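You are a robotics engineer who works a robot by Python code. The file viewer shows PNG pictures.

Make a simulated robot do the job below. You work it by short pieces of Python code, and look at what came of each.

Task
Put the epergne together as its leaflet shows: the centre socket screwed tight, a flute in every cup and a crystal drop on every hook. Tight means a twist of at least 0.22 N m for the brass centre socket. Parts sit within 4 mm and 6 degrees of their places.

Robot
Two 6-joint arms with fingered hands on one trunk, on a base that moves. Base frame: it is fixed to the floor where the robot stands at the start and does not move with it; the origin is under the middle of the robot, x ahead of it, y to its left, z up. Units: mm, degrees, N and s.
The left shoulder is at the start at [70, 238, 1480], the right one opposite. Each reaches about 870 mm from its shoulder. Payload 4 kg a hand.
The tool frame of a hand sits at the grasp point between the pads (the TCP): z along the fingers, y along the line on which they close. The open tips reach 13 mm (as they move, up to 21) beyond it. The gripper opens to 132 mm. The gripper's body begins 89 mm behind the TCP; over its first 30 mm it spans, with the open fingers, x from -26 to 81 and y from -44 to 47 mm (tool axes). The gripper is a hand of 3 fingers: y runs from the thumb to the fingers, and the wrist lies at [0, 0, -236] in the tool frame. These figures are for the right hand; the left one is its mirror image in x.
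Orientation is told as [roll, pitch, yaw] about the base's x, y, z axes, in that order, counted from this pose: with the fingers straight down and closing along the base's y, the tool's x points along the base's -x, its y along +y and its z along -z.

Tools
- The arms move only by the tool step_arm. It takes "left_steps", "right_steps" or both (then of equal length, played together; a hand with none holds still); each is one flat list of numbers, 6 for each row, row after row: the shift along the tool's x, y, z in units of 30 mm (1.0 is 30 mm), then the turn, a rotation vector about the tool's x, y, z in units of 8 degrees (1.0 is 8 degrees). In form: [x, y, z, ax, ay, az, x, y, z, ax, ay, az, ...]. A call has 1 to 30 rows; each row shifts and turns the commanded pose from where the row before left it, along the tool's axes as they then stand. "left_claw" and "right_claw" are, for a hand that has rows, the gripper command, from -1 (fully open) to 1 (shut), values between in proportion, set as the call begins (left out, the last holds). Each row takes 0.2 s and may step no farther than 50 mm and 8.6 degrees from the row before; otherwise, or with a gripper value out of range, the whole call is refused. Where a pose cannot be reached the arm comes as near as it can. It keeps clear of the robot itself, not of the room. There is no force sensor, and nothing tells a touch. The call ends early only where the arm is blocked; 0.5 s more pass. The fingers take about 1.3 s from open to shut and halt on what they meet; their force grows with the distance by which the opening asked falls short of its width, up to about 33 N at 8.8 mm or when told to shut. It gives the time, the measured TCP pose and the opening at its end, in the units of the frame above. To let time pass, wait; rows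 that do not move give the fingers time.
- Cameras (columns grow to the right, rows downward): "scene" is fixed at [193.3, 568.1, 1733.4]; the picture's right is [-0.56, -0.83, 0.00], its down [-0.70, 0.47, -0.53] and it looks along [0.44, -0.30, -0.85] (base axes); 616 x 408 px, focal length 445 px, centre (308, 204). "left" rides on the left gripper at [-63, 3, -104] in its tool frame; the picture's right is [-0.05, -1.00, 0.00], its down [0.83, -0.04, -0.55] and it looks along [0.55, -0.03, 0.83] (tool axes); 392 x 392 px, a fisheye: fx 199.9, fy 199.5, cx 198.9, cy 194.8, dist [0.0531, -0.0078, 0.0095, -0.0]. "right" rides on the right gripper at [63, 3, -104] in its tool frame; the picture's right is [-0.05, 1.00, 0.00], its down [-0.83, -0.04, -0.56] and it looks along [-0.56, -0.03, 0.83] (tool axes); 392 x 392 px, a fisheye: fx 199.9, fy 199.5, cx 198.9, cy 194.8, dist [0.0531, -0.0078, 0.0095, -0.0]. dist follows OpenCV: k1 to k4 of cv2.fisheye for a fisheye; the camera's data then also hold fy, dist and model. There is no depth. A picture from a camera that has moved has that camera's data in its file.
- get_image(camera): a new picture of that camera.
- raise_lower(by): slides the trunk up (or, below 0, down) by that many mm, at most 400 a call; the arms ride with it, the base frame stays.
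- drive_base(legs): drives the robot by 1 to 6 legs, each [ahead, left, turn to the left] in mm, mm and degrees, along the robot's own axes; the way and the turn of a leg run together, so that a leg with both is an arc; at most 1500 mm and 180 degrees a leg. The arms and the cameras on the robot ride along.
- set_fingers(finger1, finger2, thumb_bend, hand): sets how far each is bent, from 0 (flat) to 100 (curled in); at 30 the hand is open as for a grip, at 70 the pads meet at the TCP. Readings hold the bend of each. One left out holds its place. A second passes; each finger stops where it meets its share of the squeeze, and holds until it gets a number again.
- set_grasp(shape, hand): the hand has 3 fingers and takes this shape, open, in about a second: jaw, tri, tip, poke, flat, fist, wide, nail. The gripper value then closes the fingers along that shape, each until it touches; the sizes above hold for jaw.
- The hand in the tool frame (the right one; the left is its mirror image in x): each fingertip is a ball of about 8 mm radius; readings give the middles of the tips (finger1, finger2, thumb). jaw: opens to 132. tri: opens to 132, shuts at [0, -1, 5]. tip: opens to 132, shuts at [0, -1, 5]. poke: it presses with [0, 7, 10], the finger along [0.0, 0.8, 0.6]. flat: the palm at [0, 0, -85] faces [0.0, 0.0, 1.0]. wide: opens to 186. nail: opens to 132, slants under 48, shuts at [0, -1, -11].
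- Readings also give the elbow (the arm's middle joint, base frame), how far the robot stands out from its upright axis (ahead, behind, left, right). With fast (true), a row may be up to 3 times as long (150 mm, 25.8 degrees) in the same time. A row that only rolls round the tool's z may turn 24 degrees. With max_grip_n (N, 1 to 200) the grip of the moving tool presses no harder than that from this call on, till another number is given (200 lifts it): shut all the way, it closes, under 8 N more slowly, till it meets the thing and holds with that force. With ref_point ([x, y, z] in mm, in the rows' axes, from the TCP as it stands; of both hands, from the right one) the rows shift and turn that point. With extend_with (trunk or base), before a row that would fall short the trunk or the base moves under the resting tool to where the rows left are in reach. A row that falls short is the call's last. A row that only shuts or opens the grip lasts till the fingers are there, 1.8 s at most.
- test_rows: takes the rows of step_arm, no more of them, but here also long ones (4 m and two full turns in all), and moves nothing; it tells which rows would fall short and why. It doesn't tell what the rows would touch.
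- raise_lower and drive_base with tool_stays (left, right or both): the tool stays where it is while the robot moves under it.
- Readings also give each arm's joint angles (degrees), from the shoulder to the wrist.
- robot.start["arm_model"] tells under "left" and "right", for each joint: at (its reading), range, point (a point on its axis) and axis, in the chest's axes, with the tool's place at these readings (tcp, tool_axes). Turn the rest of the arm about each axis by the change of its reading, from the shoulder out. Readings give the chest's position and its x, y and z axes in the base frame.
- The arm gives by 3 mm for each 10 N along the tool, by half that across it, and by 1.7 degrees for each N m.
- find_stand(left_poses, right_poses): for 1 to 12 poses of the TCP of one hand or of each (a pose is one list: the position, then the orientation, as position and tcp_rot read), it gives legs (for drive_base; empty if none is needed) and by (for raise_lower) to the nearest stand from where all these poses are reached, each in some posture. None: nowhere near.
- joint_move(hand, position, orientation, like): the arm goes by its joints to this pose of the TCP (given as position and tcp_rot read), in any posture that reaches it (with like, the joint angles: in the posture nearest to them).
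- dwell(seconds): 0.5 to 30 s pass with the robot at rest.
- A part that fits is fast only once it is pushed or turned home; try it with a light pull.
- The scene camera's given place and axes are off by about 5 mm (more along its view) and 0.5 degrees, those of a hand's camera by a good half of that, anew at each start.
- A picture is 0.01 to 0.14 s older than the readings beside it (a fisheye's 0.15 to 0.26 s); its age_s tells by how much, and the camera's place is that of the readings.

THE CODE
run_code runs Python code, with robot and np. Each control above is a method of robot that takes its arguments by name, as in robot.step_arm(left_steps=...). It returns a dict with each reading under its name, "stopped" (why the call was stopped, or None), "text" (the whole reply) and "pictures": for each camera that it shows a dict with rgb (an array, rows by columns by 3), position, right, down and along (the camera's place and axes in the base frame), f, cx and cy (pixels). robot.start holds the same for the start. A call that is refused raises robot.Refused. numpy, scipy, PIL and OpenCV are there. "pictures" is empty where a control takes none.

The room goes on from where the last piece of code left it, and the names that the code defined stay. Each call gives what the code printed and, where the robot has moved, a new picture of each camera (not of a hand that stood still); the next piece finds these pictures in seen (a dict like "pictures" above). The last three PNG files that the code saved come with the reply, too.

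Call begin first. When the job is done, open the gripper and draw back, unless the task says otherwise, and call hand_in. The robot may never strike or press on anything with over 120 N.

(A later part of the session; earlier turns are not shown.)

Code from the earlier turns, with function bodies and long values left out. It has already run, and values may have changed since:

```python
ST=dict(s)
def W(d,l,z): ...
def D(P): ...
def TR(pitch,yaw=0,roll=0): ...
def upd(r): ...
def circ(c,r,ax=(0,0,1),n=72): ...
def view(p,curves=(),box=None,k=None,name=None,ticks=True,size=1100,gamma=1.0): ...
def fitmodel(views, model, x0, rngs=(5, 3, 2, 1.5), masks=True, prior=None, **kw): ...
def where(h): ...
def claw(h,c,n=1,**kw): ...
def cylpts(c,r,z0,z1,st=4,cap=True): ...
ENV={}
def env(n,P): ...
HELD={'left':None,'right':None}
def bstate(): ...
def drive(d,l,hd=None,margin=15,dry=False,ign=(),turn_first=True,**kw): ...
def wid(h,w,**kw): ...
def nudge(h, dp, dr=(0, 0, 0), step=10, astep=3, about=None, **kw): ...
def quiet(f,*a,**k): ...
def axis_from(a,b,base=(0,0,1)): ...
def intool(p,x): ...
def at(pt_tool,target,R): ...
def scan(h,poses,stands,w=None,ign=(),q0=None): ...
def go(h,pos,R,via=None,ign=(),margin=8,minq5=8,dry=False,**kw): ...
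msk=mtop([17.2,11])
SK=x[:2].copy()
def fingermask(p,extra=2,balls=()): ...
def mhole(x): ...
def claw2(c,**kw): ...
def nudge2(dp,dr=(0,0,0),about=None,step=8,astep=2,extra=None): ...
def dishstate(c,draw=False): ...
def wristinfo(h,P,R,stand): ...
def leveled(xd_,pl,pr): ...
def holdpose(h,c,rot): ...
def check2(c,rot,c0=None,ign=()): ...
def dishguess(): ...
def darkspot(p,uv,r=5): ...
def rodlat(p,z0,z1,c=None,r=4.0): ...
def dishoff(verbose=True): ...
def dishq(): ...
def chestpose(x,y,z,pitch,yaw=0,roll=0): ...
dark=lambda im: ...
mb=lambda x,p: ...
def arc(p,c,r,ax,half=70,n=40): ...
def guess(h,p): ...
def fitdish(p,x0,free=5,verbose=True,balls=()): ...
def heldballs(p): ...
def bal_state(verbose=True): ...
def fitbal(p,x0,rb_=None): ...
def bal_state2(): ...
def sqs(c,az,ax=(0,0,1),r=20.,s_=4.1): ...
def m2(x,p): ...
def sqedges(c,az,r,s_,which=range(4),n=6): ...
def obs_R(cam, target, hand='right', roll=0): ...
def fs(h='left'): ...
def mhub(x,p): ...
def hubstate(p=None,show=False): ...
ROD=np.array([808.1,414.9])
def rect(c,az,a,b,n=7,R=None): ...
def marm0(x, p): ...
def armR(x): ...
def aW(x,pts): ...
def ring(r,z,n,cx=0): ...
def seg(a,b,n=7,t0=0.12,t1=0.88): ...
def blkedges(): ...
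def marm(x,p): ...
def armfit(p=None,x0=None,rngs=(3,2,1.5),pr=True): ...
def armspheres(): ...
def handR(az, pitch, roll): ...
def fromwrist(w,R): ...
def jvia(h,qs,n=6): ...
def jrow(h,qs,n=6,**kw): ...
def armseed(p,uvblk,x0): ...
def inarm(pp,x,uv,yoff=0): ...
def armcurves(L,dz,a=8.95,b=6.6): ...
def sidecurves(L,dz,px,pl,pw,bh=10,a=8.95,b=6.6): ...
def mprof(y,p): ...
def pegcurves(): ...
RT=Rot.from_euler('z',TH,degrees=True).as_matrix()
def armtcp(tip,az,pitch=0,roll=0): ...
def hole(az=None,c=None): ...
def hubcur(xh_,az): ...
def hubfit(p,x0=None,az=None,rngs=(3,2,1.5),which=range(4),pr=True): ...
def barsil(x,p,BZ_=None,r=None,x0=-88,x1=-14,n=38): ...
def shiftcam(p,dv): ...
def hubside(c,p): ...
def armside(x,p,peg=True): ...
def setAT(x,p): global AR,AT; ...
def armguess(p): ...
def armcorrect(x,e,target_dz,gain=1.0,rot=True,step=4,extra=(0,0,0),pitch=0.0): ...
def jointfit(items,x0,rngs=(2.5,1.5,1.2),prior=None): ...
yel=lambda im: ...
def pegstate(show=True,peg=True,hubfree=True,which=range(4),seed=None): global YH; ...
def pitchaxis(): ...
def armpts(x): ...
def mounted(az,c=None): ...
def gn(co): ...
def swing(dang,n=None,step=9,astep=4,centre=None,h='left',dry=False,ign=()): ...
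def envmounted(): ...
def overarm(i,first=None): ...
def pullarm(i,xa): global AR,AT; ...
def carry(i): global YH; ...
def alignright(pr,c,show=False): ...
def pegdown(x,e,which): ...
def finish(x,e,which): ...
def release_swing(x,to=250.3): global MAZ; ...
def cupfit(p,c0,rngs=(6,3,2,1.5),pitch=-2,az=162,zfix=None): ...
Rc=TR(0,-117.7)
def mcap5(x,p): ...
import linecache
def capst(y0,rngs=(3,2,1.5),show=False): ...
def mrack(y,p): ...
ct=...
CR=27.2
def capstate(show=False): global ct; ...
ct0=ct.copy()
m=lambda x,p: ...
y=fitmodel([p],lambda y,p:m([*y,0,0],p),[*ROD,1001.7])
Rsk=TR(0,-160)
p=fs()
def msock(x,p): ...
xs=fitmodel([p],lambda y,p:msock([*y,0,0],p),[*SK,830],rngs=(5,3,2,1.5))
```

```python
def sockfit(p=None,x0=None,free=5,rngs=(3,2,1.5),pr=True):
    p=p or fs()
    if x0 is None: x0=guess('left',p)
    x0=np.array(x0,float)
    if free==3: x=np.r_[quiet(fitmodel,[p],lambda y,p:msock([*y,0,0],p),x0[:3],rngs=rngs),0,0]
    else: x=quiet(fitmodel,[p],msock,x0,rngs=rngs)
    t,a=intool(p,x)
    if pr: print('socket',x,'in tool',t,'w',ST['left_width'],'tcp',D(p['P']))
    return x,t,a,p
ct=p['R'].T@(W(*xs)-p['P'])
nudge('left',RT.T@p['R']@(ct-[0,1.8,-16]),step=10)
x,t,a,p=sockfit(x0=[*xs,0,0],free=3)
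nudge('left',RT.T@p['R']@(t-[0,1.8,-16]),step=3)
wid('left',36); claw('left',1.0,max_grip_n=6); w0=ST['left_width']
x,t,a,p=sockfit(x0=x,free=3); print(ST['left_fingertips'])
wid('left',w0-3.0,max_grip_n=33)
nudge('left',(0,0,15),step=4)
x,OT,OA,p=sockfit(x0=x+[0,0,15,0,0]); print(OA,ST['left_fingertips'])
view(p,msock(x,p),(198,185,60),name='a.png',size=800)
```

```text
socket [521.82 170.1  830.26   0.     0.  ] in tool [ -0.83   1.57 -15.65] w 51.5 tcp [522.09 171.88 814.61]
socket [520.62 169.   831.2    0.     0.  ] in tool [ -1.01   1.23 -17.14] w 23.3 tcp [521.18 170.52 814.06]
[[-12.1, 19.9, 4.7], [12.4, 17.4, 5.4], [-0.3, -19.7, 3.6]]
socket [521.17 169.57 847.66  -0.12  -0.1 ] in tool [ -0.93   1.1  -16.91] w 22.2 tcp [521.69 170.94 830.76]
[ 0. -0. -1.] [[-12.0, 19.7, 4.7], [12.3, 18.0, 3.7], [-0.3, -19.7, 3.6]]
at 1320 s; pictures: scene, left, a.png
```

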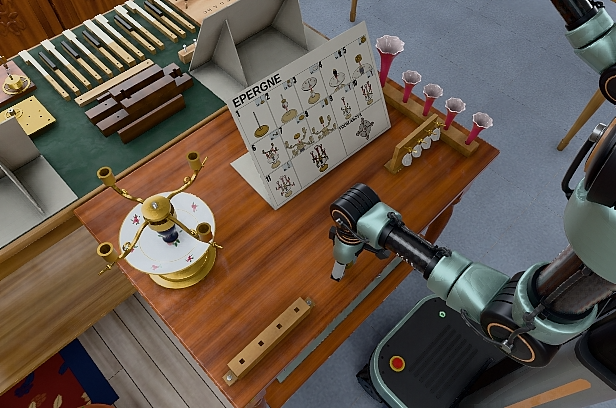

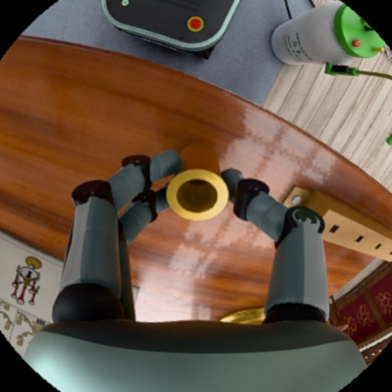

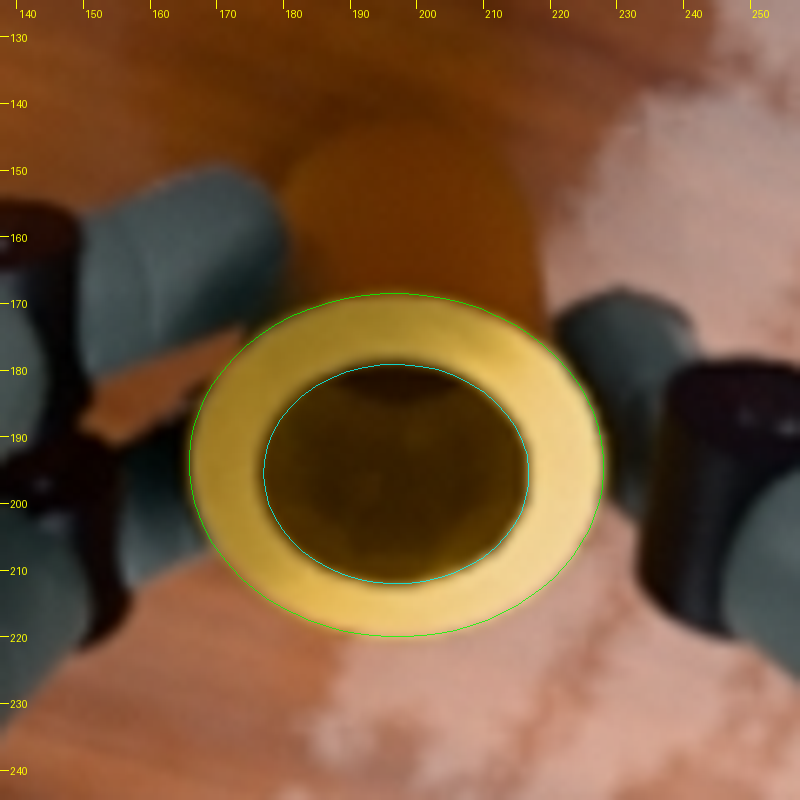

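```python
ENV.pop('socket',None)
HELD['left']=np.array([[OT[0],OT[1],z,r] for z,r in ((-5,15),(8,15),(18,15))])
go('left',(645,200,1010),TR(0,-120),via=[((540,178,900),Rsk)],step=15,astep=4)
drive(215,18,0)
print(bstate())
Rq=TR(0,-27.7)
OB=OT-50.3*OA
tgt=at(OB,(808.0,414.6,1030),Rq); print(tgt)
scan('left',[(tgt,TR(0,a)) for a in (-27.7,20,60)],[(*bstate()[:3],1474)],w=23)
go('left',tgt,Rq,via=[((740,300,1060),TR(0,-100)),((775,360,1068),TR(0,-60))],step=12,astep=4,ign=('rod',))
x,t,a,p=sockfit()
```

```text
base d 213 l 21 heading 0.0 chest z 1474
[212.95  20.8    0.  ]
[ 806.44  414.11 1063.39]
(np.float64(212.94669467906866), np.float64(20.79796204582334), np.float64(0.0), 1474) err 0 [  39.   19.    0.   63.   15. -103.   54.] [  39.   19.    0.   63.   15. -103.  142.] minq5 103 {'rod': (12.9, 'held'), 'cap': (25.4, 'held'), 'hub': (35.9, 'held'), 'm3': (37.8, 'held'), 'm0': (38.0, 'held'), 'm2': (38.1, 'held'), 'm1': (38.3, 'held')}
socket [ 807.27  412.34 1082.01    0.35   -0.07] in tool [ -1.16   1.24 -17.07] w 22.2 tcp [ 805.73  411.88 1064.93]
at 1332 s; pictures: scene, right, left
```

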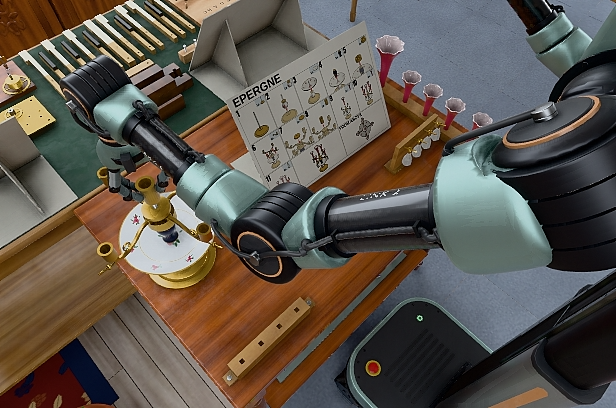

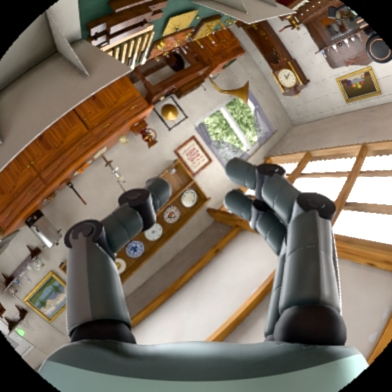

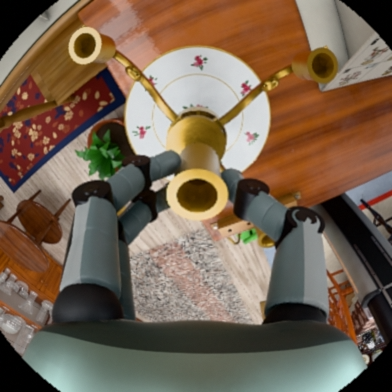

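```python
OT,OA=t,a; OB=OT-50.3*OA
Rq=TR(0,62.3)
tgt=at(OB,(808.0,414.6,1024),Rq)
go('left',tgt,Rq,via=[(at(OB,(808,414.6,1028),TR(0,20)),TR(0,20))],step=12,astep=5,ign=('rod',))
def sockstate(show=False,free=5):
    global OT,OA
    x,t,a,p=sockfit(pr=False,free=free); ax=axis_from(x[3],x[4]); bot=D(W(*x[:3])-50.3*ax)
    xd=fitdish(p,[*ROD,879.5,0,0],free=3,balls=heldballs(p),verbose=False)
    e=bot-np.r_[xd[:2],xd[2]+138.3]
    print('socket top',x[:3],'tilt',x[3:],'dish',xd[:3],'foot rel. rod top',e,'in hand',t,'tcp z %.1f'%D(p['P'])[2],'q7',ST['left_joint angles'][6])
    OT,OA=t,a
    if show:
        view(p,msock(x,p)+[circ(W(*bot),15,ax),circ(W(*xd[:2],xd[2]+122.5),CR),circ(W(*xd[:2],xd[2]+138.3),3)],(198,165,62),name='a.png',size=900)
    return e,x,xd,p
e,x,xd,p=sockstate(True)
```

```text
socket top [ 807.22  415.94 1074.63] tilt [0.41 0.17] dish [807.98 414.6  879.07] foot rel. rod top [-0.39  1.42  6.97] in hand [ -0.84   1.2  -16.59] tcp z 1058.0 q7 143.5
at 1337 s; pictures: scene, left, a.png
```

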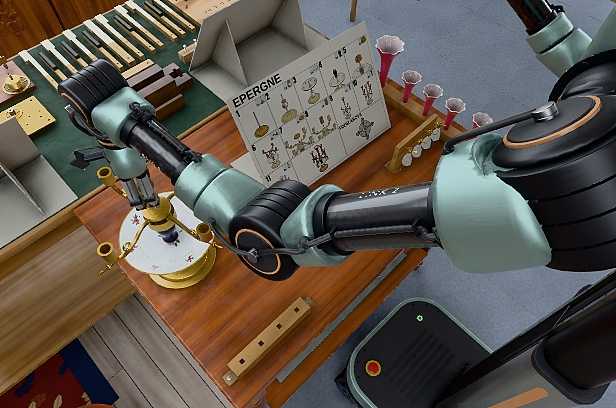

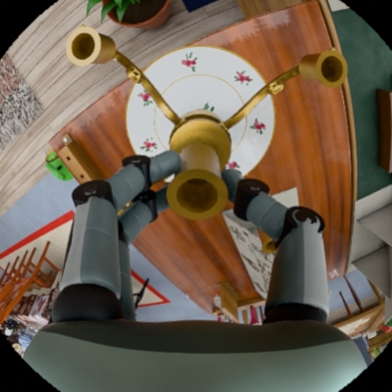

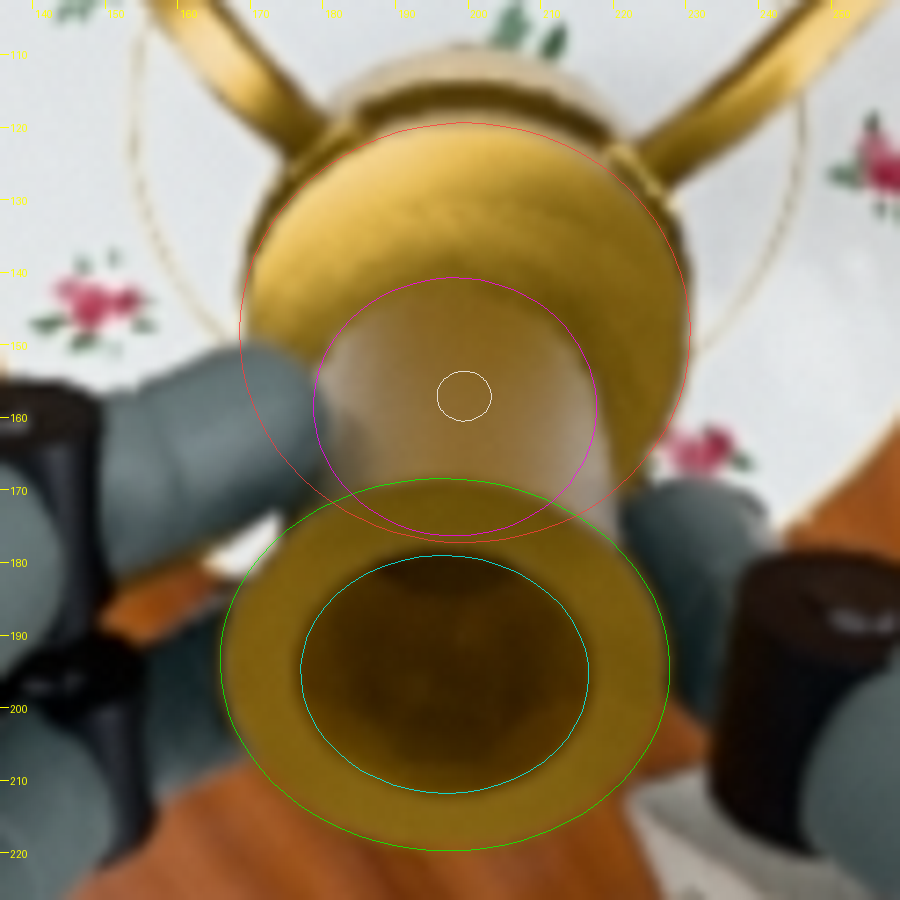

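```python
nudge('left',(-e[0],-e[1],2.5-e[2]),step=2)
e,x,xd,p=sockstate()
if np.linalg.norm(e[:2])>0.45:
    nudge('left',(-e[0],-e[1],0),step=2); e,x,xd,p=sockstate()
for i in range(5):
    z0=e[2]
    nudge('left',(0,0,-1.5),step=1)
    e,x,xd,p=sockstate()
    if e[2]>z0-0.4 and e[2]<0.8: break
e,x,xd,p=sockstate(True)
```

```text
socket top [ 806.15  414.9  1070.63] tilt [2.37 0.73] dish [807.78 414.42 879.26] foot rel. rod top [0.53 0.75 2.81] in hand [ -0.58   2.48 -16.7 ] tcp z 1053.9 q7 143.5
socket top [ 804.87  413.86 1070.93] tilt [2.56 0.68] dish [807.12 413.7  879.1 ] foot rel. rod top [0.07 0.36 3.28] in hand [ -0.6    2.46 -16.78] tcp z 1054.2 q7 143.6
socket top [ 805.8   413.72 1069.68] tilt [2.42 0.61] dish [808.02 414.13 879.31] foot rel. rod top [-0.04 -0.24  1.81] in hand [ -0.52   2.46 -16.65] tcp z 1053.0 q7 143.6
socket top [ 805.46  413.82 1067.76] tilt [1.88 0.36] dish [807.04 413.87 879.2 ] foot rel. rod top [ 0.1  -0.02 -0.01] in hand [ -0.7    1.68 -16.79] tcp z 1051.0 q7 143.5
socket top [ 805.92  413.25 1066.35] tilt [1.63 0.68] dish [807.31 414.62 878.76] foot rel. rod top [ 0.12 -1.02 -0.98] in hand [ -0.33   1.45 -16.55] tcp z 1049.8 q7 143.6
socket top [ 806.45  413.32 1066.48] tilt [1.58 0.22] dish [807.6  413.99 880.03] foot rel. rod top [ 0.24 -0.72 -2.14] in hand [ -0.58   1.44 -16.67] tcp z 1049.8 q7 143.5
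socket top [ 806.32  413.3  1064.61] tilt [1.09 0.41] dish [807.57 413.89 879.64] foot rel. rod top [-0.26 -0.4  -3.61] in hand [ -0.53   1.42 -16.55] tcp z 1048.1 q7 143.4
socket top [ 806.42  413.35 1064.7 ] tilt [1.21 0.31] dish [807.51 413.91 879.58] foot rel. rod top [ 0.   -0.48 -3.47] in hand [ -0.6    1.4  -16.59] tcp z 1048.1 q7 143.4
at 1346 s; pictures: scene, left, a.png
```

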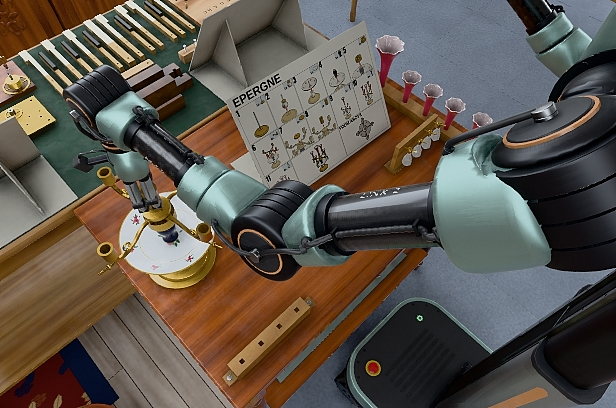

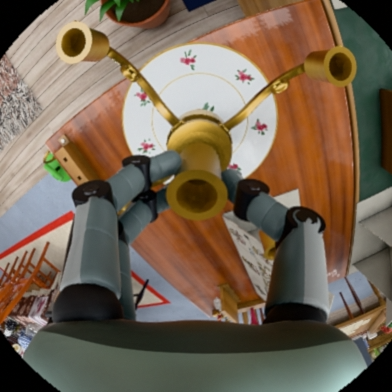

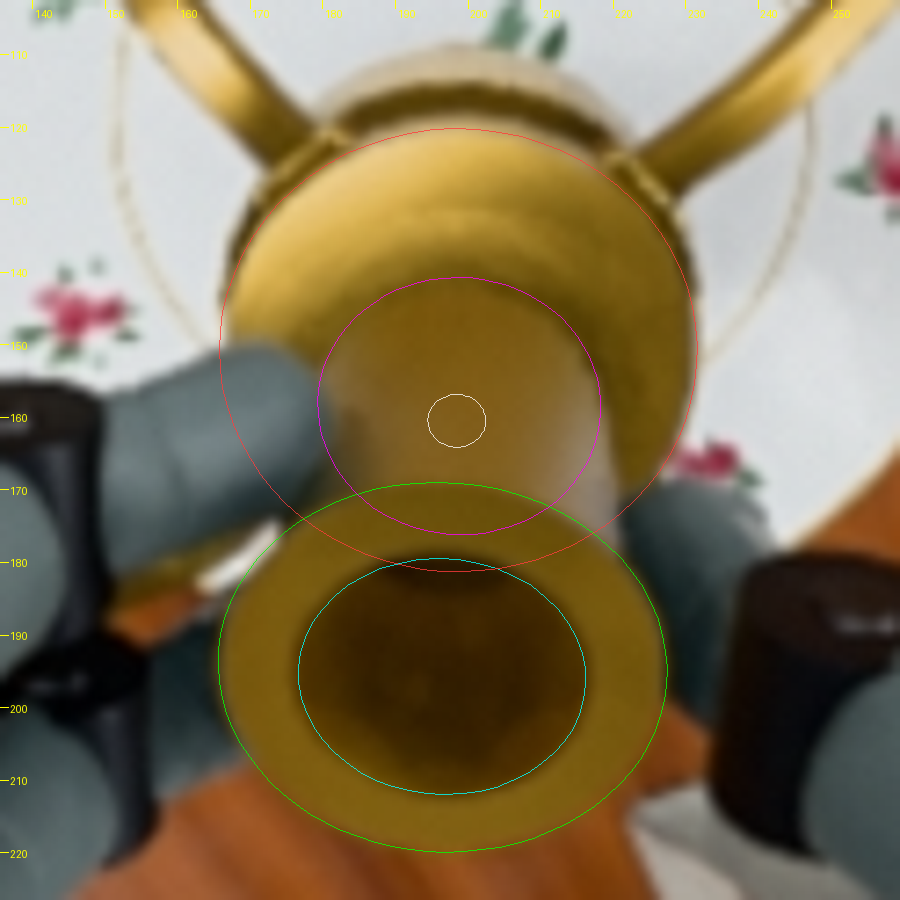

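```python
zs_=[x[2]]
for i in range(5):
    nudge('left',(0.15,0.1,-1.3),step=1)
    e,x,xd,p=sockstate(); zs_.append(x[2]-xd[2])
    if len(zs_)>3 and zs_[-1]>zs_[-3]-0.9: break
print(zs_)
```

```text
socket top [ 806.21  414.28 1062.98] tilt [2.11 0.87] dish [807.6  414.64 879.43] foot rel. rod top [ 0.57  0.07 -5.  ] in hand [ -0.52   1.55 -16.61] tcp z 1046.4 q7 143.4
socket top [ 805.34  413.93 1061.36] tilt [2.37 0.65] dish [806.6  413.78 878.56] foot rel. rod top [ 0.88  0.35 -5.75] in hand [ -0.81   1.63 -16.9 ] tcp z 1044.5 q7 143.4
socket top [ 807.73  413.95 1060.82] tilt [0.68 0.6 ] dish [807.32 414.04 878.86] foot rel. rod top [ 1.09  0.33 -6.63] in hand [ -1.19   0.78 -16.96] tcp z 1043.9 q7 143.3
socket top [ 807.78  414.11 1061.17] tilt [1.16 0.6 ] dish [807.36 413.87 878.87] foot rel. rod top [ 1.52  0.58 -6.3 ] in hand [ -1.46   0.7  -17.64] tcp z 1043.5 q7 143.3
[np.float64(1064.701169972917), np.float64(183.55533361886557), np.float64(182.79933352616933), np.float64(181.96066143652604), np.float64(182.2907416079546)]
at 1350 s; pictures: scene, left
```

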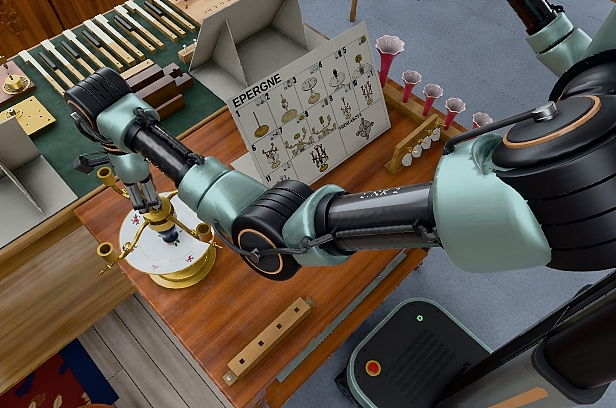

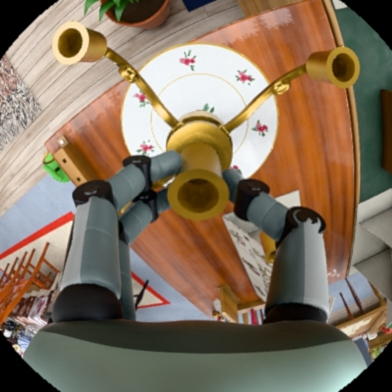

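```python
def twist(ang,dz=0.0,ref=None,astep=8.0,**kw):
    n=int(np.ceil(abs(ang)/astep)); ref=[OT[0],OT[1],0.0] if ref is None else ref
    rows=[0,0,dz/n/30,0,0,ang/n/8]*n
    out=None
    for k in range(0,n,30):
        out=upd(robot.step_arm(left_steps=[float(a) for a in rows[6*k:6*(k+30)]],ref_point=[float(a) for a in ref],**kw))
        if out['stopped']: print('STOPPED',out['stopped']); break
    return out
def armaz(p,az0):
    # azimuth of the arms from their bars against the dish
    m=lambda y,p:sum([barsil(mounted(y[2]+90*k,y[:2])+np.array([0,0,y[3],0,0,0]),p,x0=-84,x1=-45,n=16) for k in range(4)],[])
    mk=fingermask(p,balls=heldballs(p) if HELD['left'] is not None else ()); q=dict(p); q['mask']=mk
    return quiet(fitmodel,[q],m,[*ROD,az0,0],rngs=(4,2,1.5))
AZ=armaz(p,197.3); print(AZ)
ref=np.array([-1.2,0.8,0])
twist(90,0.3,ref)
e,x,xd,p=sockstate(True); print(armaz(p,AZ[2]))
```

```text
[809.69 417.37 195.64  10.6 ]
socket top [ 807.6   415.11 1061.2 ] tilt [ 0.41 -0.23] dish [807.68 415.58 879.98] foot rel. rod top [ 0.23 -0.74 -7.37] in hand [ -1.56   1.08 -17.78] tcp z 1043.4 q7 53.3
[809.76 413.58 195.56   7.15]
at 1353 s; pictures: scene, left, a.png
```

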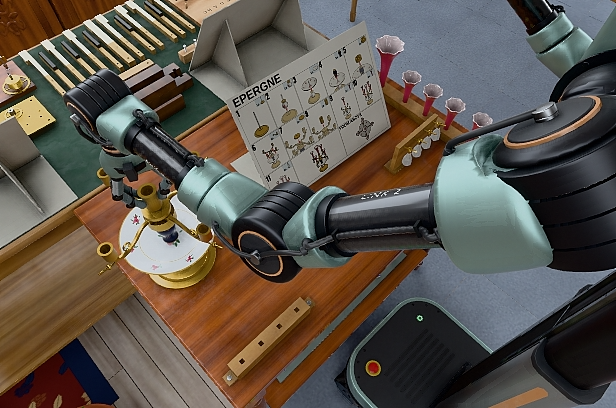

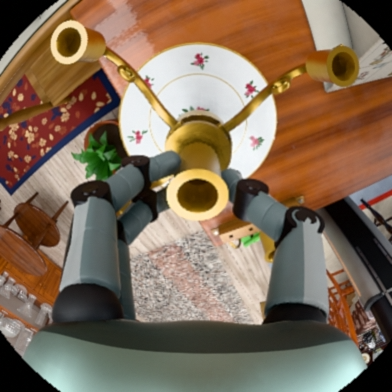

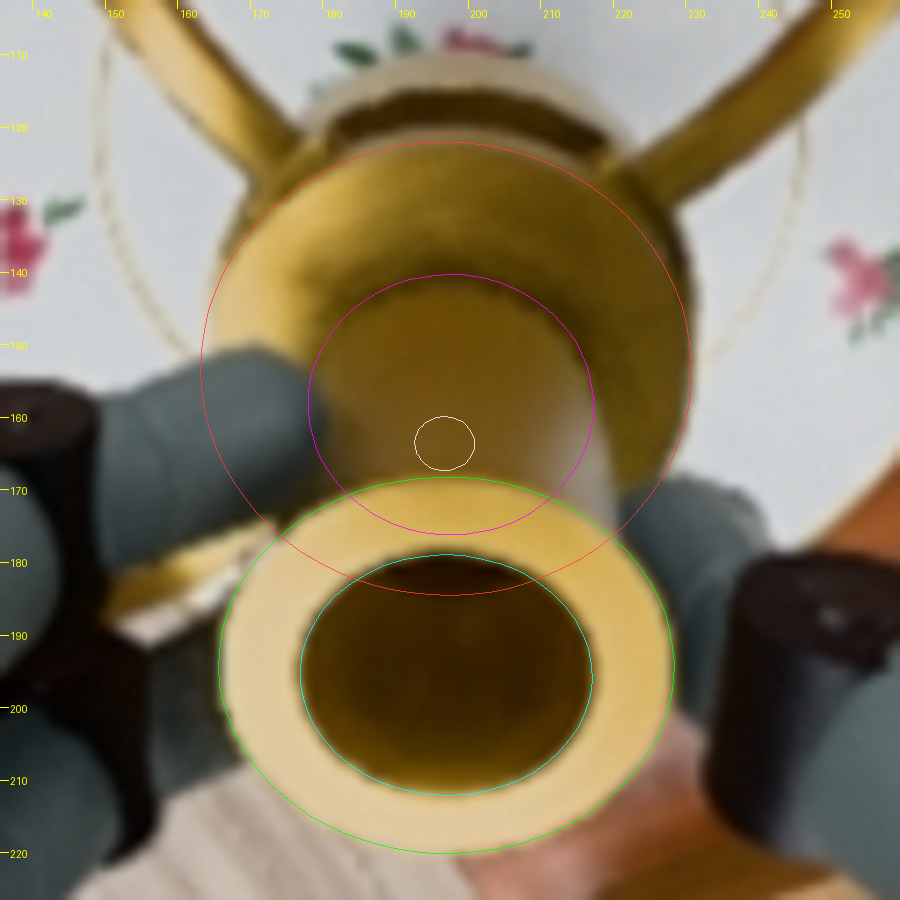

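```python
for ang in (90,90,38):
    twist(ang,0.3*ang/90,ref)
    e,x,xd,p=sockstate(ang==38)
print(armaz(p,AZ[2]))
```

```text
socket top [ 807.66  415.46 1061.02] tilt [-0.09 -0.23] dish [808.4  415.96 878.74] foot rel. rod top [-0.85 -0.69 -6.32] in hand [ -1.58   1.17 -17.82] tcp z 1043.2 q7 -37.0
socket top [ 808.9   414.29 1060.13] tilt [-0.56  1.65] dish [809.33 414.36 878.76] foot rel. rod top [-0.66  1.45 -7.21] in hand [ -1.39   0.94 -17.61] tcp z 1042.5 q7 -126.8
socket top [ 809.12  414.64 1058.88] tilt [0.12 0.87] dish [809.51 414.44 878.65] foot rel. rod top [-0.15  0.93 -8.36] in hand [ -1.31   0.74 -16.91] tcp z 1042.0 q7 -164.8
[808.35 416.05 195.49   4.03]
at 1361 s; pictures: scene, left, a.png
```

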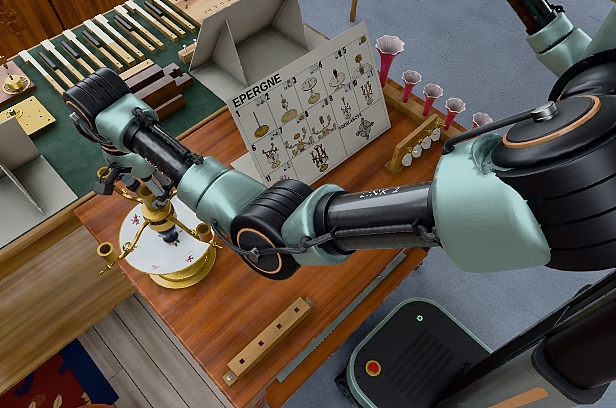

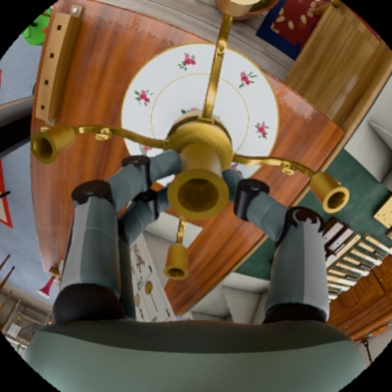

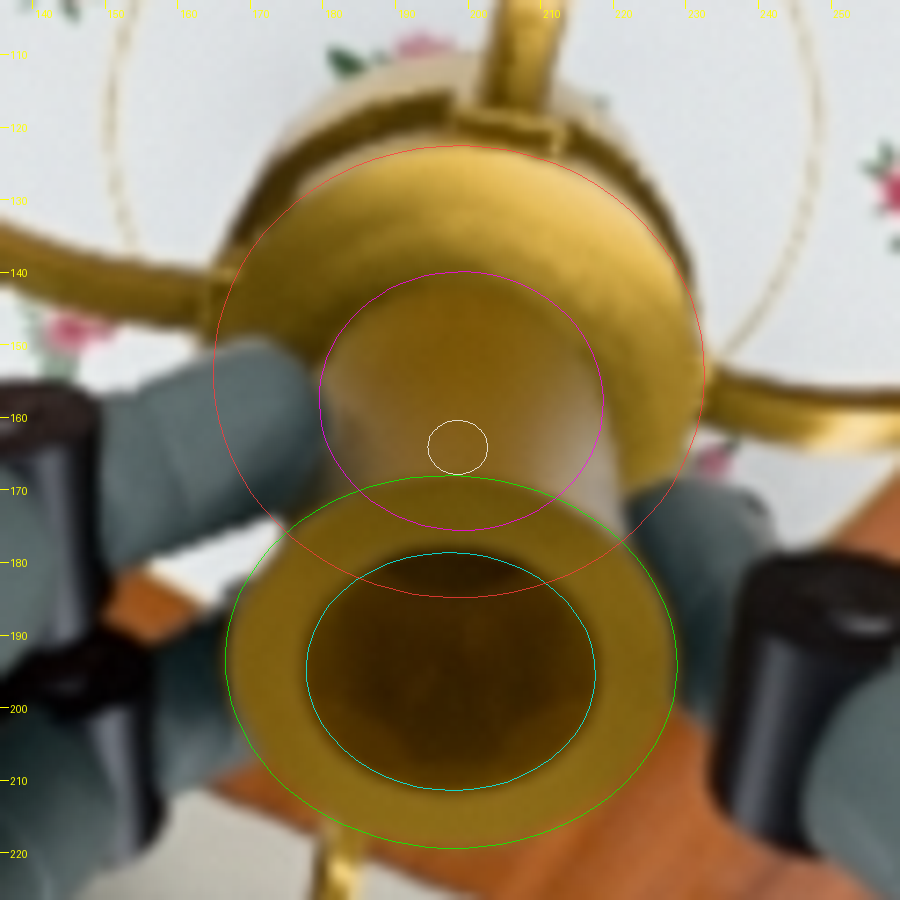

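```python
def sockz(show=False):
    e,x,xd,p=sockstate(show,free=3); a=armaz(p,AZ[2]); print('   arms az %.2f'%a[2]); return e,x,xd,p,a[2]
def rewind(to_q7=150.0,grip=20.3):
    global OT
    wid('left',40)
    q7=ST['left_joint angles'][6]
    twist(-(to_q7-q7),0,[0,1.0,0],astep=20)
    e,x,xd,p,a=sockz()
    er=OT-np.array([-0.7,1.2,-17.0])
    if np.abs(er).max()>0.5:
        nudge('left',RT.T@p['R']@er,step=2); e,x,xd,p,a=sockz()
    wid('left',grip,max_grip_n=33)
    return sockz()
e,x,xd,p,a=rewind()
ref=np.array([OT[0],OT[1],0])
for ang in (90,90,90,45):
    twist(ang,1.8*ang/360,ref)
    e,x,xd,p,a=sockz(ang==45)
    if abs(a-AZ[2])>3: print('arms turn'); break
```

```text
socket top [ 808.01  415.1  1060.45] tilt [0. 0.] dish [807.69 415.15 879.62] foot rel. rod top [ 0.32 -0.05 -7.77] in hand [ -0.88   1.09 -17.96] tcp z 1042.5 q7 150.1
   arms az 195.33
socket top [ 809.05  413.65 1060.06] tilt [0. 0.] dish [808.7  413.36 879.01] foot rel. rod top [ 0.35  0.3  -7.56] in hand [ -0.74   0.95 -17.34] tcp z 1042.7 q7 150.0
   arms az 193.95
socket top [ 807.47  413.46 1060.3 ] tilt [0. 0.] dish [807.49 413.49 879.62] foot rel. rod top [-0.02 -0.02 -7.92] in hand [ -0.62   1.55 -17.61] tcp z 1042.7 q7 150.0
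   arms az 195.44
socket top [ 807.47  413.85 1059.36] tilt [0. 0.] dish [807.59 414.31 879.77] foot rel. rod top [-0.11 -0.47 -9.01] in hand [ -1.08   1.62 -17.34] tcp z 1042.0 q7 60.3
   arms az 195.54
socket top [ 807.49  414.79 1059.81] tilt [0. 0.] dish [808.37 415.26 878.63] foot rel. rod top [-0.88 -0.47 -7.42] in hand [ -1.03   1.53 -17.56] tcp z 1042.3 q7 -29.7
   arms az 195.58
socket top [ 808.33  415.09 1058.15] tilt [0. 0.] dish [808.16 415.08 879.  ] foot rel. rod top [ 0.16  0.01 -9.46] in hand [ -0.58   1.11 -16.45] tcp z 1041.7 q7 -119.8
   arms az 195.33
socket top [ 807.66  415.03 1058.44] tilt [0. 0.] dish [807.76 414.74 879.22] foot rel. rod top [-0.1   0.3  -9.38] in hand [ -0.74   1.13 -16.8 ] tcp z 1041.6 q7 -164.9
   arms az 195.55
at 1381 s; pictures: scene, a.png
```

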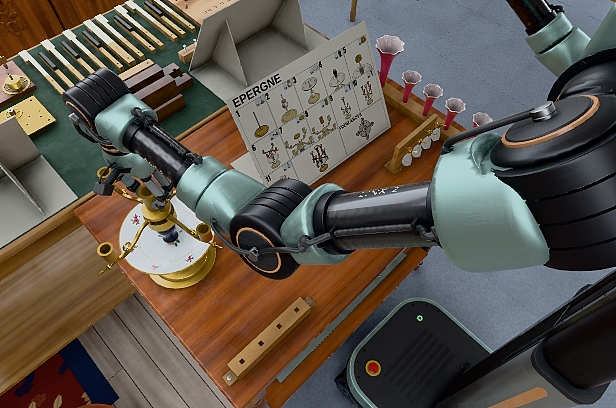

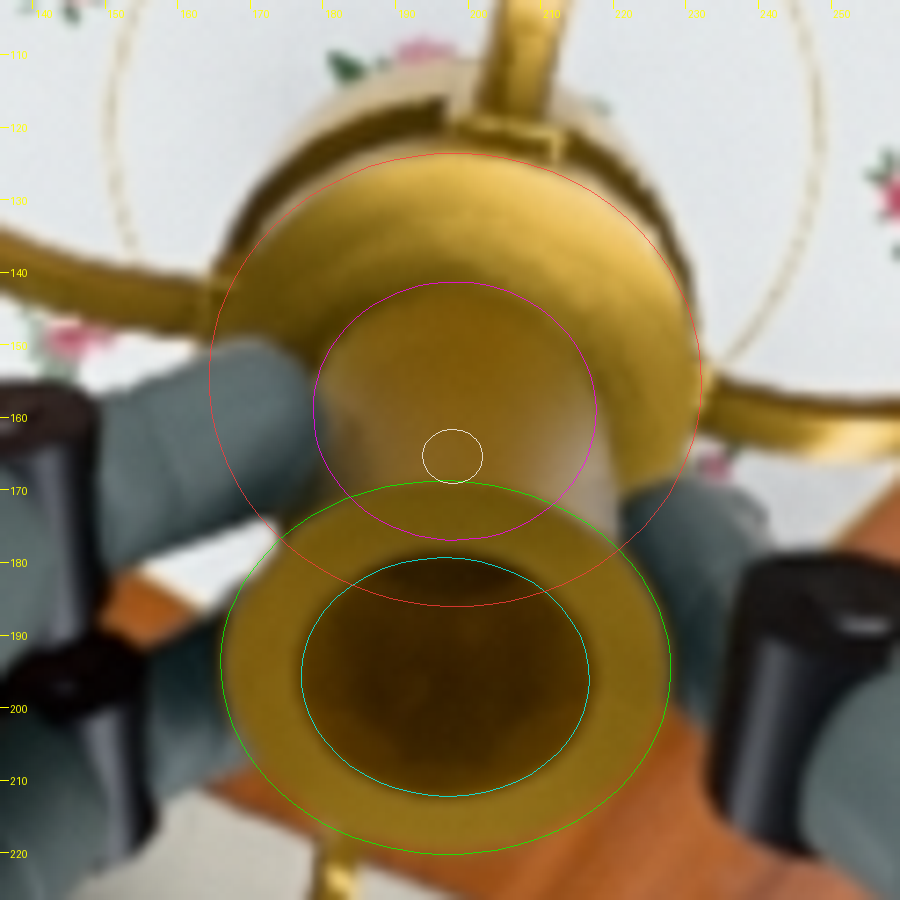

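```python
def stroke(angs=(90,90,90,45),grip=20.3):
    e,x,xd,p,a=rewind(grip=grip); a0=a
    ref=np.array([OT[0],OT[1],0])
    for ang in angs:
        twist(ang,1.3*ang/360,ref)
        e,x,xd,p,a=sockz(ang==angs[-1])
        if abs(a-AZ[2])>3: print('arms turn'); return False,p,a
    return True,p,a
ok,p,a=stroke()
if ok: ok,p,a=stroke()
```

```text
socket top [ 807.92  413.85 1058.23] tilt [0. 0.] dish [807.84 414.33 878.78] foot rel. rod top [ 0.07 -0.48 -9.15] in hand [ -0.32   1.25 -14.97] tcp z 1043.3 q7 150.1
   arms az 195.46
socket top [ 807.9   414.3  1059.03] tilt [0. 0.] dish [807.75 414.65 879.46] foot rel. rod top [ 0.15 -0.34 -9.04] in hand [  0.27   1.03 -16.82] tcp z 1042.2 q7 150.0
   arms az 195.38
socket top [ 807.76  414.53 1059.15] tilt [0. 0.] dish [807.73 414.67 879.6 ] foot rel. rod top [ 0.03 -0.14 -9.05] in hand [  0.02   1.26 -17.38] tcp z 1041.8 q7 150.0
   arms az 195.34
socket top [ 806.62  414.57 1058.69] tilt [0. 0.] dish [806.72 414.97 879.98] foot rel. rod top [-0.1  -0.4  -9.89] in hand [ -0.21   1.6  -17.64] tcp z 1041.0 q7 60.4
   arms az 195.48
socket top [ 807.41  414.9  1058.64] tilt [0. 0.] dish [807.94 415.35 878.58] foot rel. rod top [-0.54 -0.45 -8.54] in hand [ -0.25   1.05 -17.8 ] tcp z 1040.8 q7 -30.1
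   arms az 195.46
socket top [ 808.46  414.49 1056.64] tilt [0. 0.] dish [808.44 414.37 878.65] foot rel. rod top [  0.02   0.13 -10.61] in hand [  0.01   0.65 -16.41] tcp z 1040.2 q7 -119.8
   arms az 195.46
socket top [ 807.8   413.3  1057.16] tilt [0. 0.] dish [807.64 413.47 879.4 ] foot rel. rod top [  0.16  -0.17 -10.84] in hand [ -0.1    0.73 -16.46] tcp z 1040.7 q7 -165.0
   arms az 195.66
socket top [ 807.96  414.31 1058.19] tilt [0. 0.] dish [807.88 414.46 879.39] foot rel. rod top [ 0.08 -0.15 -9.8 ] in hand [ -0.76   1.17 -17.  ] tcp z 1041.2 q7 150.1
   arms az 195.32
socket top [ 807.47  413.76 1057.7 ] tilt [0. 0.] dish [807.43 413.93 879.19] foot rel. rod top [  0.04  -0.17 -10.09] in hand [ -0.31   0.93 -16.52] tcp z 1041.2 q7 150.0
   arms az 195.43
socket top [ 807.03  414.88 1057.01] tilt [0. 0.] dish [806.86 415.39 879.42] foot rel. rod top [  0.17  -0.51 -11.01] in hand [ -0.07   0.58 -16.75] tcp z 1040.3 q7 60.1
   arms az 195.53
socket top [ 808.44  414.4  1057.6 ] tilt [0. 0.] dish [809.02 414.85 878.69] foot rel. rod top [-0.58 -0.45 -9.69] in hand [ -0.41   0.14 -16.71] tcp z 1040.9 q7 -29.6
   arms az 195.12
socket top [ 808.46  414.81 1056.68] tilt [0. 0.] dish [808.67 414.71 879.77] foot rel. rod top [ -0.21   0.1  -11.69] in hand [ -0.28   0.27 -15.6 ] tcp z 1041.1 q7 -119.8
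   arms az 195.36
socket top [ 808.5   414.56 1056.11] tilt [0. 0.] dish [808.53 414.53 879.51] foot rel. rod top [ -0.03   0.03 -11.99] in hand [ -0.39   0.74 -15.46] tcp z 1040.7 q7 -164.8
   arms az 195.54
at 1422 s; pictures: scene, a.png
```

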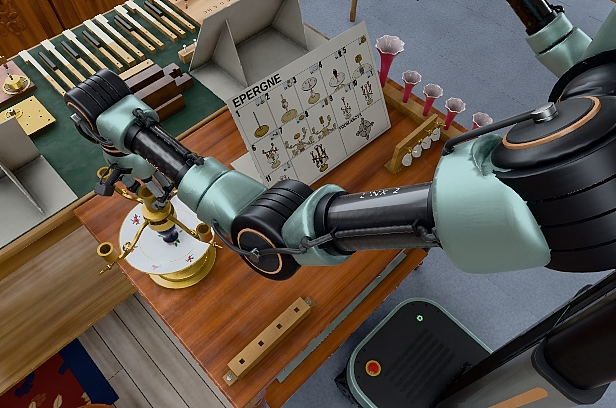

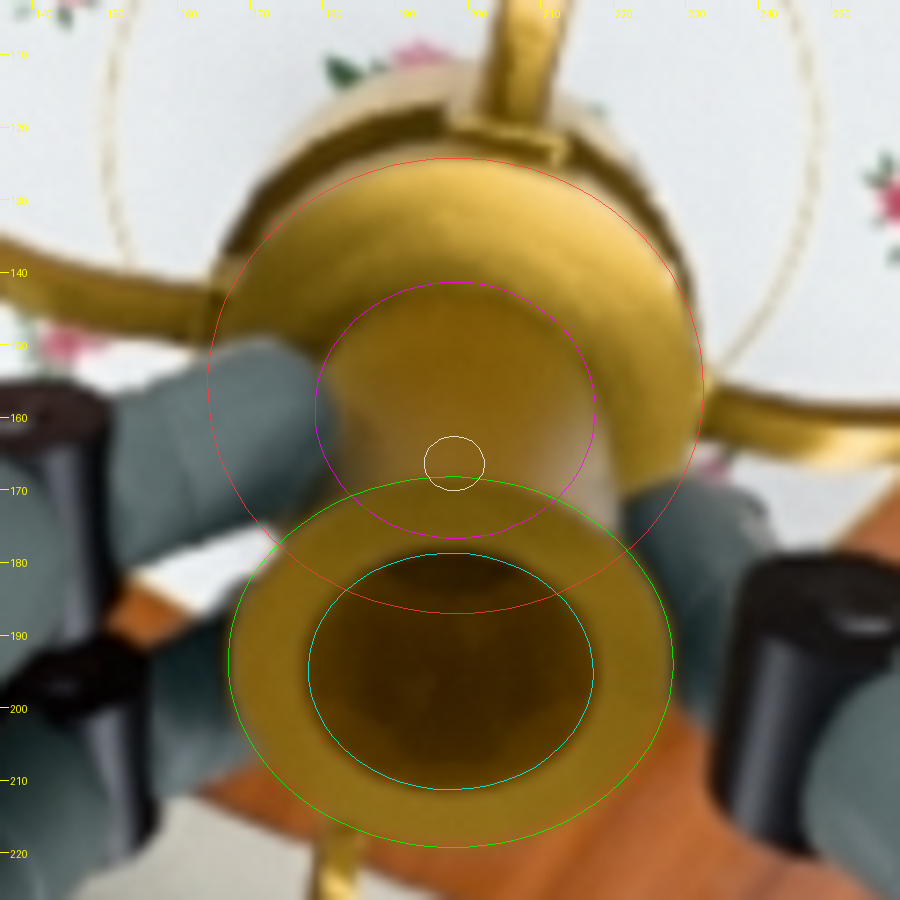

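```python
ok,p,a=stroke((45,45,45,45,45,45,44))
```

```text
socket top [ 807.74  414.18 1055.93] tilt [0. 0.] dish [807.67 414.51 878.5 ] foot rel. rod top [  0.07  -0.34 -11.17] in hand [ -0.36   0.98 -15.74] tcp z 1040.2 q7 149.9
   arms az 195.34
socket top [ 808.11  413.41 1056.84] tilt [0. 0.] dish [807.85 413.77 879.42] foot rel. rod top [  0.25  -0.35 -11.18] in hand [ -0.45   1.82 -15.9 ] tcp z 1040.9 q7 149.8
   arms az 195.60
socket top [ 808.08  413.47 1056.93] tilt [0. 0.] dish [807.88 413.72 879.32] foot rel. rod top [  0.2   -0.24 -10.99] in hand [ -0.31   1.91 -16.4 ] tcp z 1040.5 q7 149.9
   arms az 195.61
socket top [ 806.68  414.08 1055.37] tilt [0. 0.] dish [807.2  414.41 879.28] foot rel. rod top [ -0.53  -0.33 -12.51] in hand [  0.11   2.02 -15.22] tcp z 1040.1 q7 105.2
   arms az 195.34
socket top [ 807.19  414.08 1056.39] tilt [0. 0.] dish [807.39 414.63 879.75] foot rel. rod top [ -0.19  -0.55 -11.96] in hand [ -0.38   2.23 -16.5 ] tcp z 1039.9 q7 60.5
   arms az 195.83
socket top [ 808.    414.2  1056.37] tilt [0. 0.] dish [808.01 414.63 879.24] foot rel. rod top [ -0.01  -0.43 -11.48] in hand [ -0.44   1.62 -16.56] tcp z 1039.8 q7 15.2
   arms az 195.55
socket top [ 807.59  413.9  1056.09] tilt [0. 0.] dish [808.01 414.48 878.22] foot rel. rod top [ -0.42  -0.58 -10.73] in hand [ -0.48   1.43 -16.82] tcp z 1039.3 q7 -29.8
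   arms az 194.96
socket top [ 808.79  415.02 1056.73] tilt [0. 0.] dish [809.64 414.85 880.84] foot rel. rod top [ -0.85   0.17 -12.71] in hand [ -0.6    1.14 -16.62] tcp z 1040.1 q7 -74.7
   arms az 194.78
socket top [ 809.07  414.57 1055.99] tilt [0. 0.] dish [809.   414.72 880.11] foot rel. rod top [  0.08  -0.15 -12.72] in hand [ -0.41   1.24 -15.7 ] tcp z 1040.3 q7 -119.8
   arms az 193.87
socket top [ 808.21  414.16 1054.79] tilt [0. 0.] dish [808.1  414.41 879.41] foot rel. rod top [  0.11  -0.25 -13.22] in hand [ -3.4    1.27 -15.16] tcp z 1039.6 q7 -164.0
   arms az 193.95
at 1446 s; pictures: scene, a.png
```

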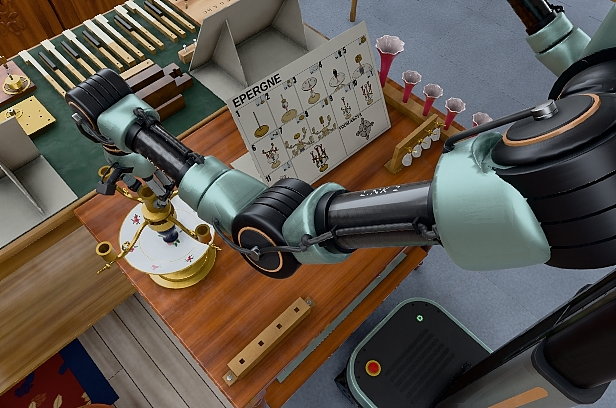

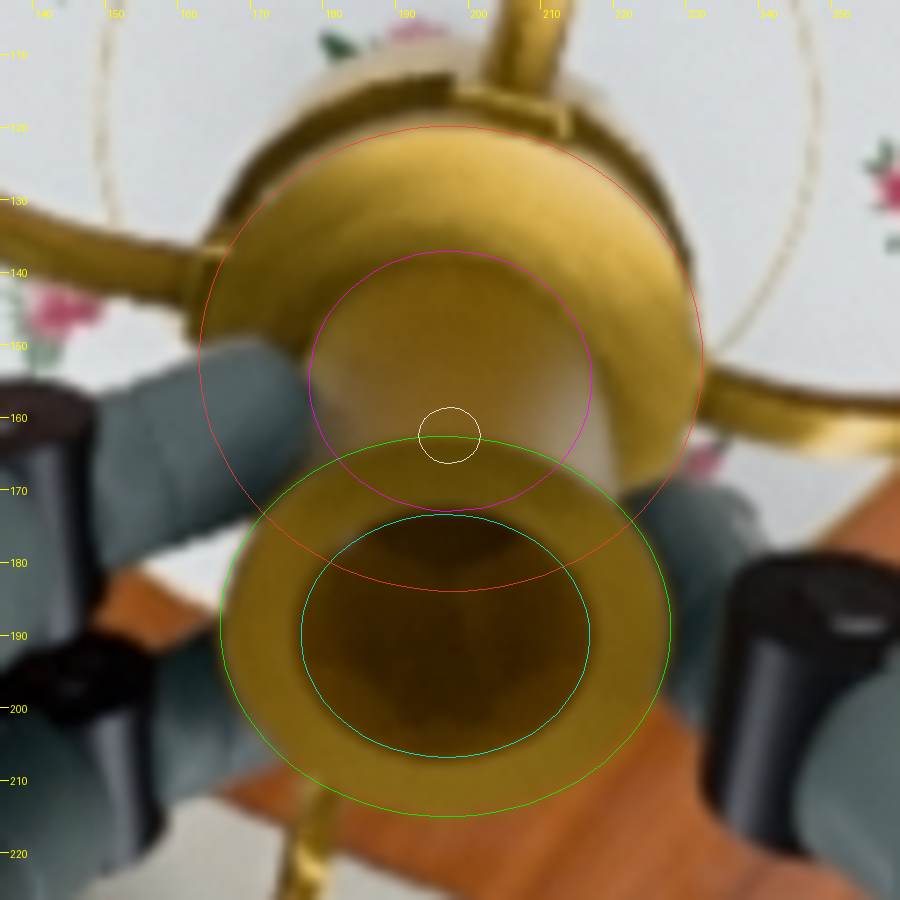

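```python
where('left'); print(ST['left_fingertips'])
pA=fs()
wid('left',40)
where('left')
e,x,xd,p,a=sockz(True)
```

```text
left dlz [ 811.   411.8 1039.9] rpy [ -0.1   0.2 114.9] w 23.2 q [38.4, 18.2, 0.0, 60.1, 14.7, -99.3, -164.0]
[[-11.9, 20.6, 4.9], [12.0, 16.4, 4.1], [-0.9, -18.8, 3.8]]
left dlz [ 809.9  415.  1040.5] rpy [  0.    0.  115.2] w 39.7 q [38.4, 18.4, 0.0, 60.2, 14.6, -99.4, -163.9]
socket top [ 808.84  413.71 1054.46] tilt [0. 0.] dish [808.44 413.98 878.88] foot rel. rod top [  0.4   -0.27 -13.02] in hand [  0.53   1.37 -14.33] tcp z 1040.1 q7 -163.9
   arms az 194.14
at 1448 s; pictures: scene, left, a.png
```

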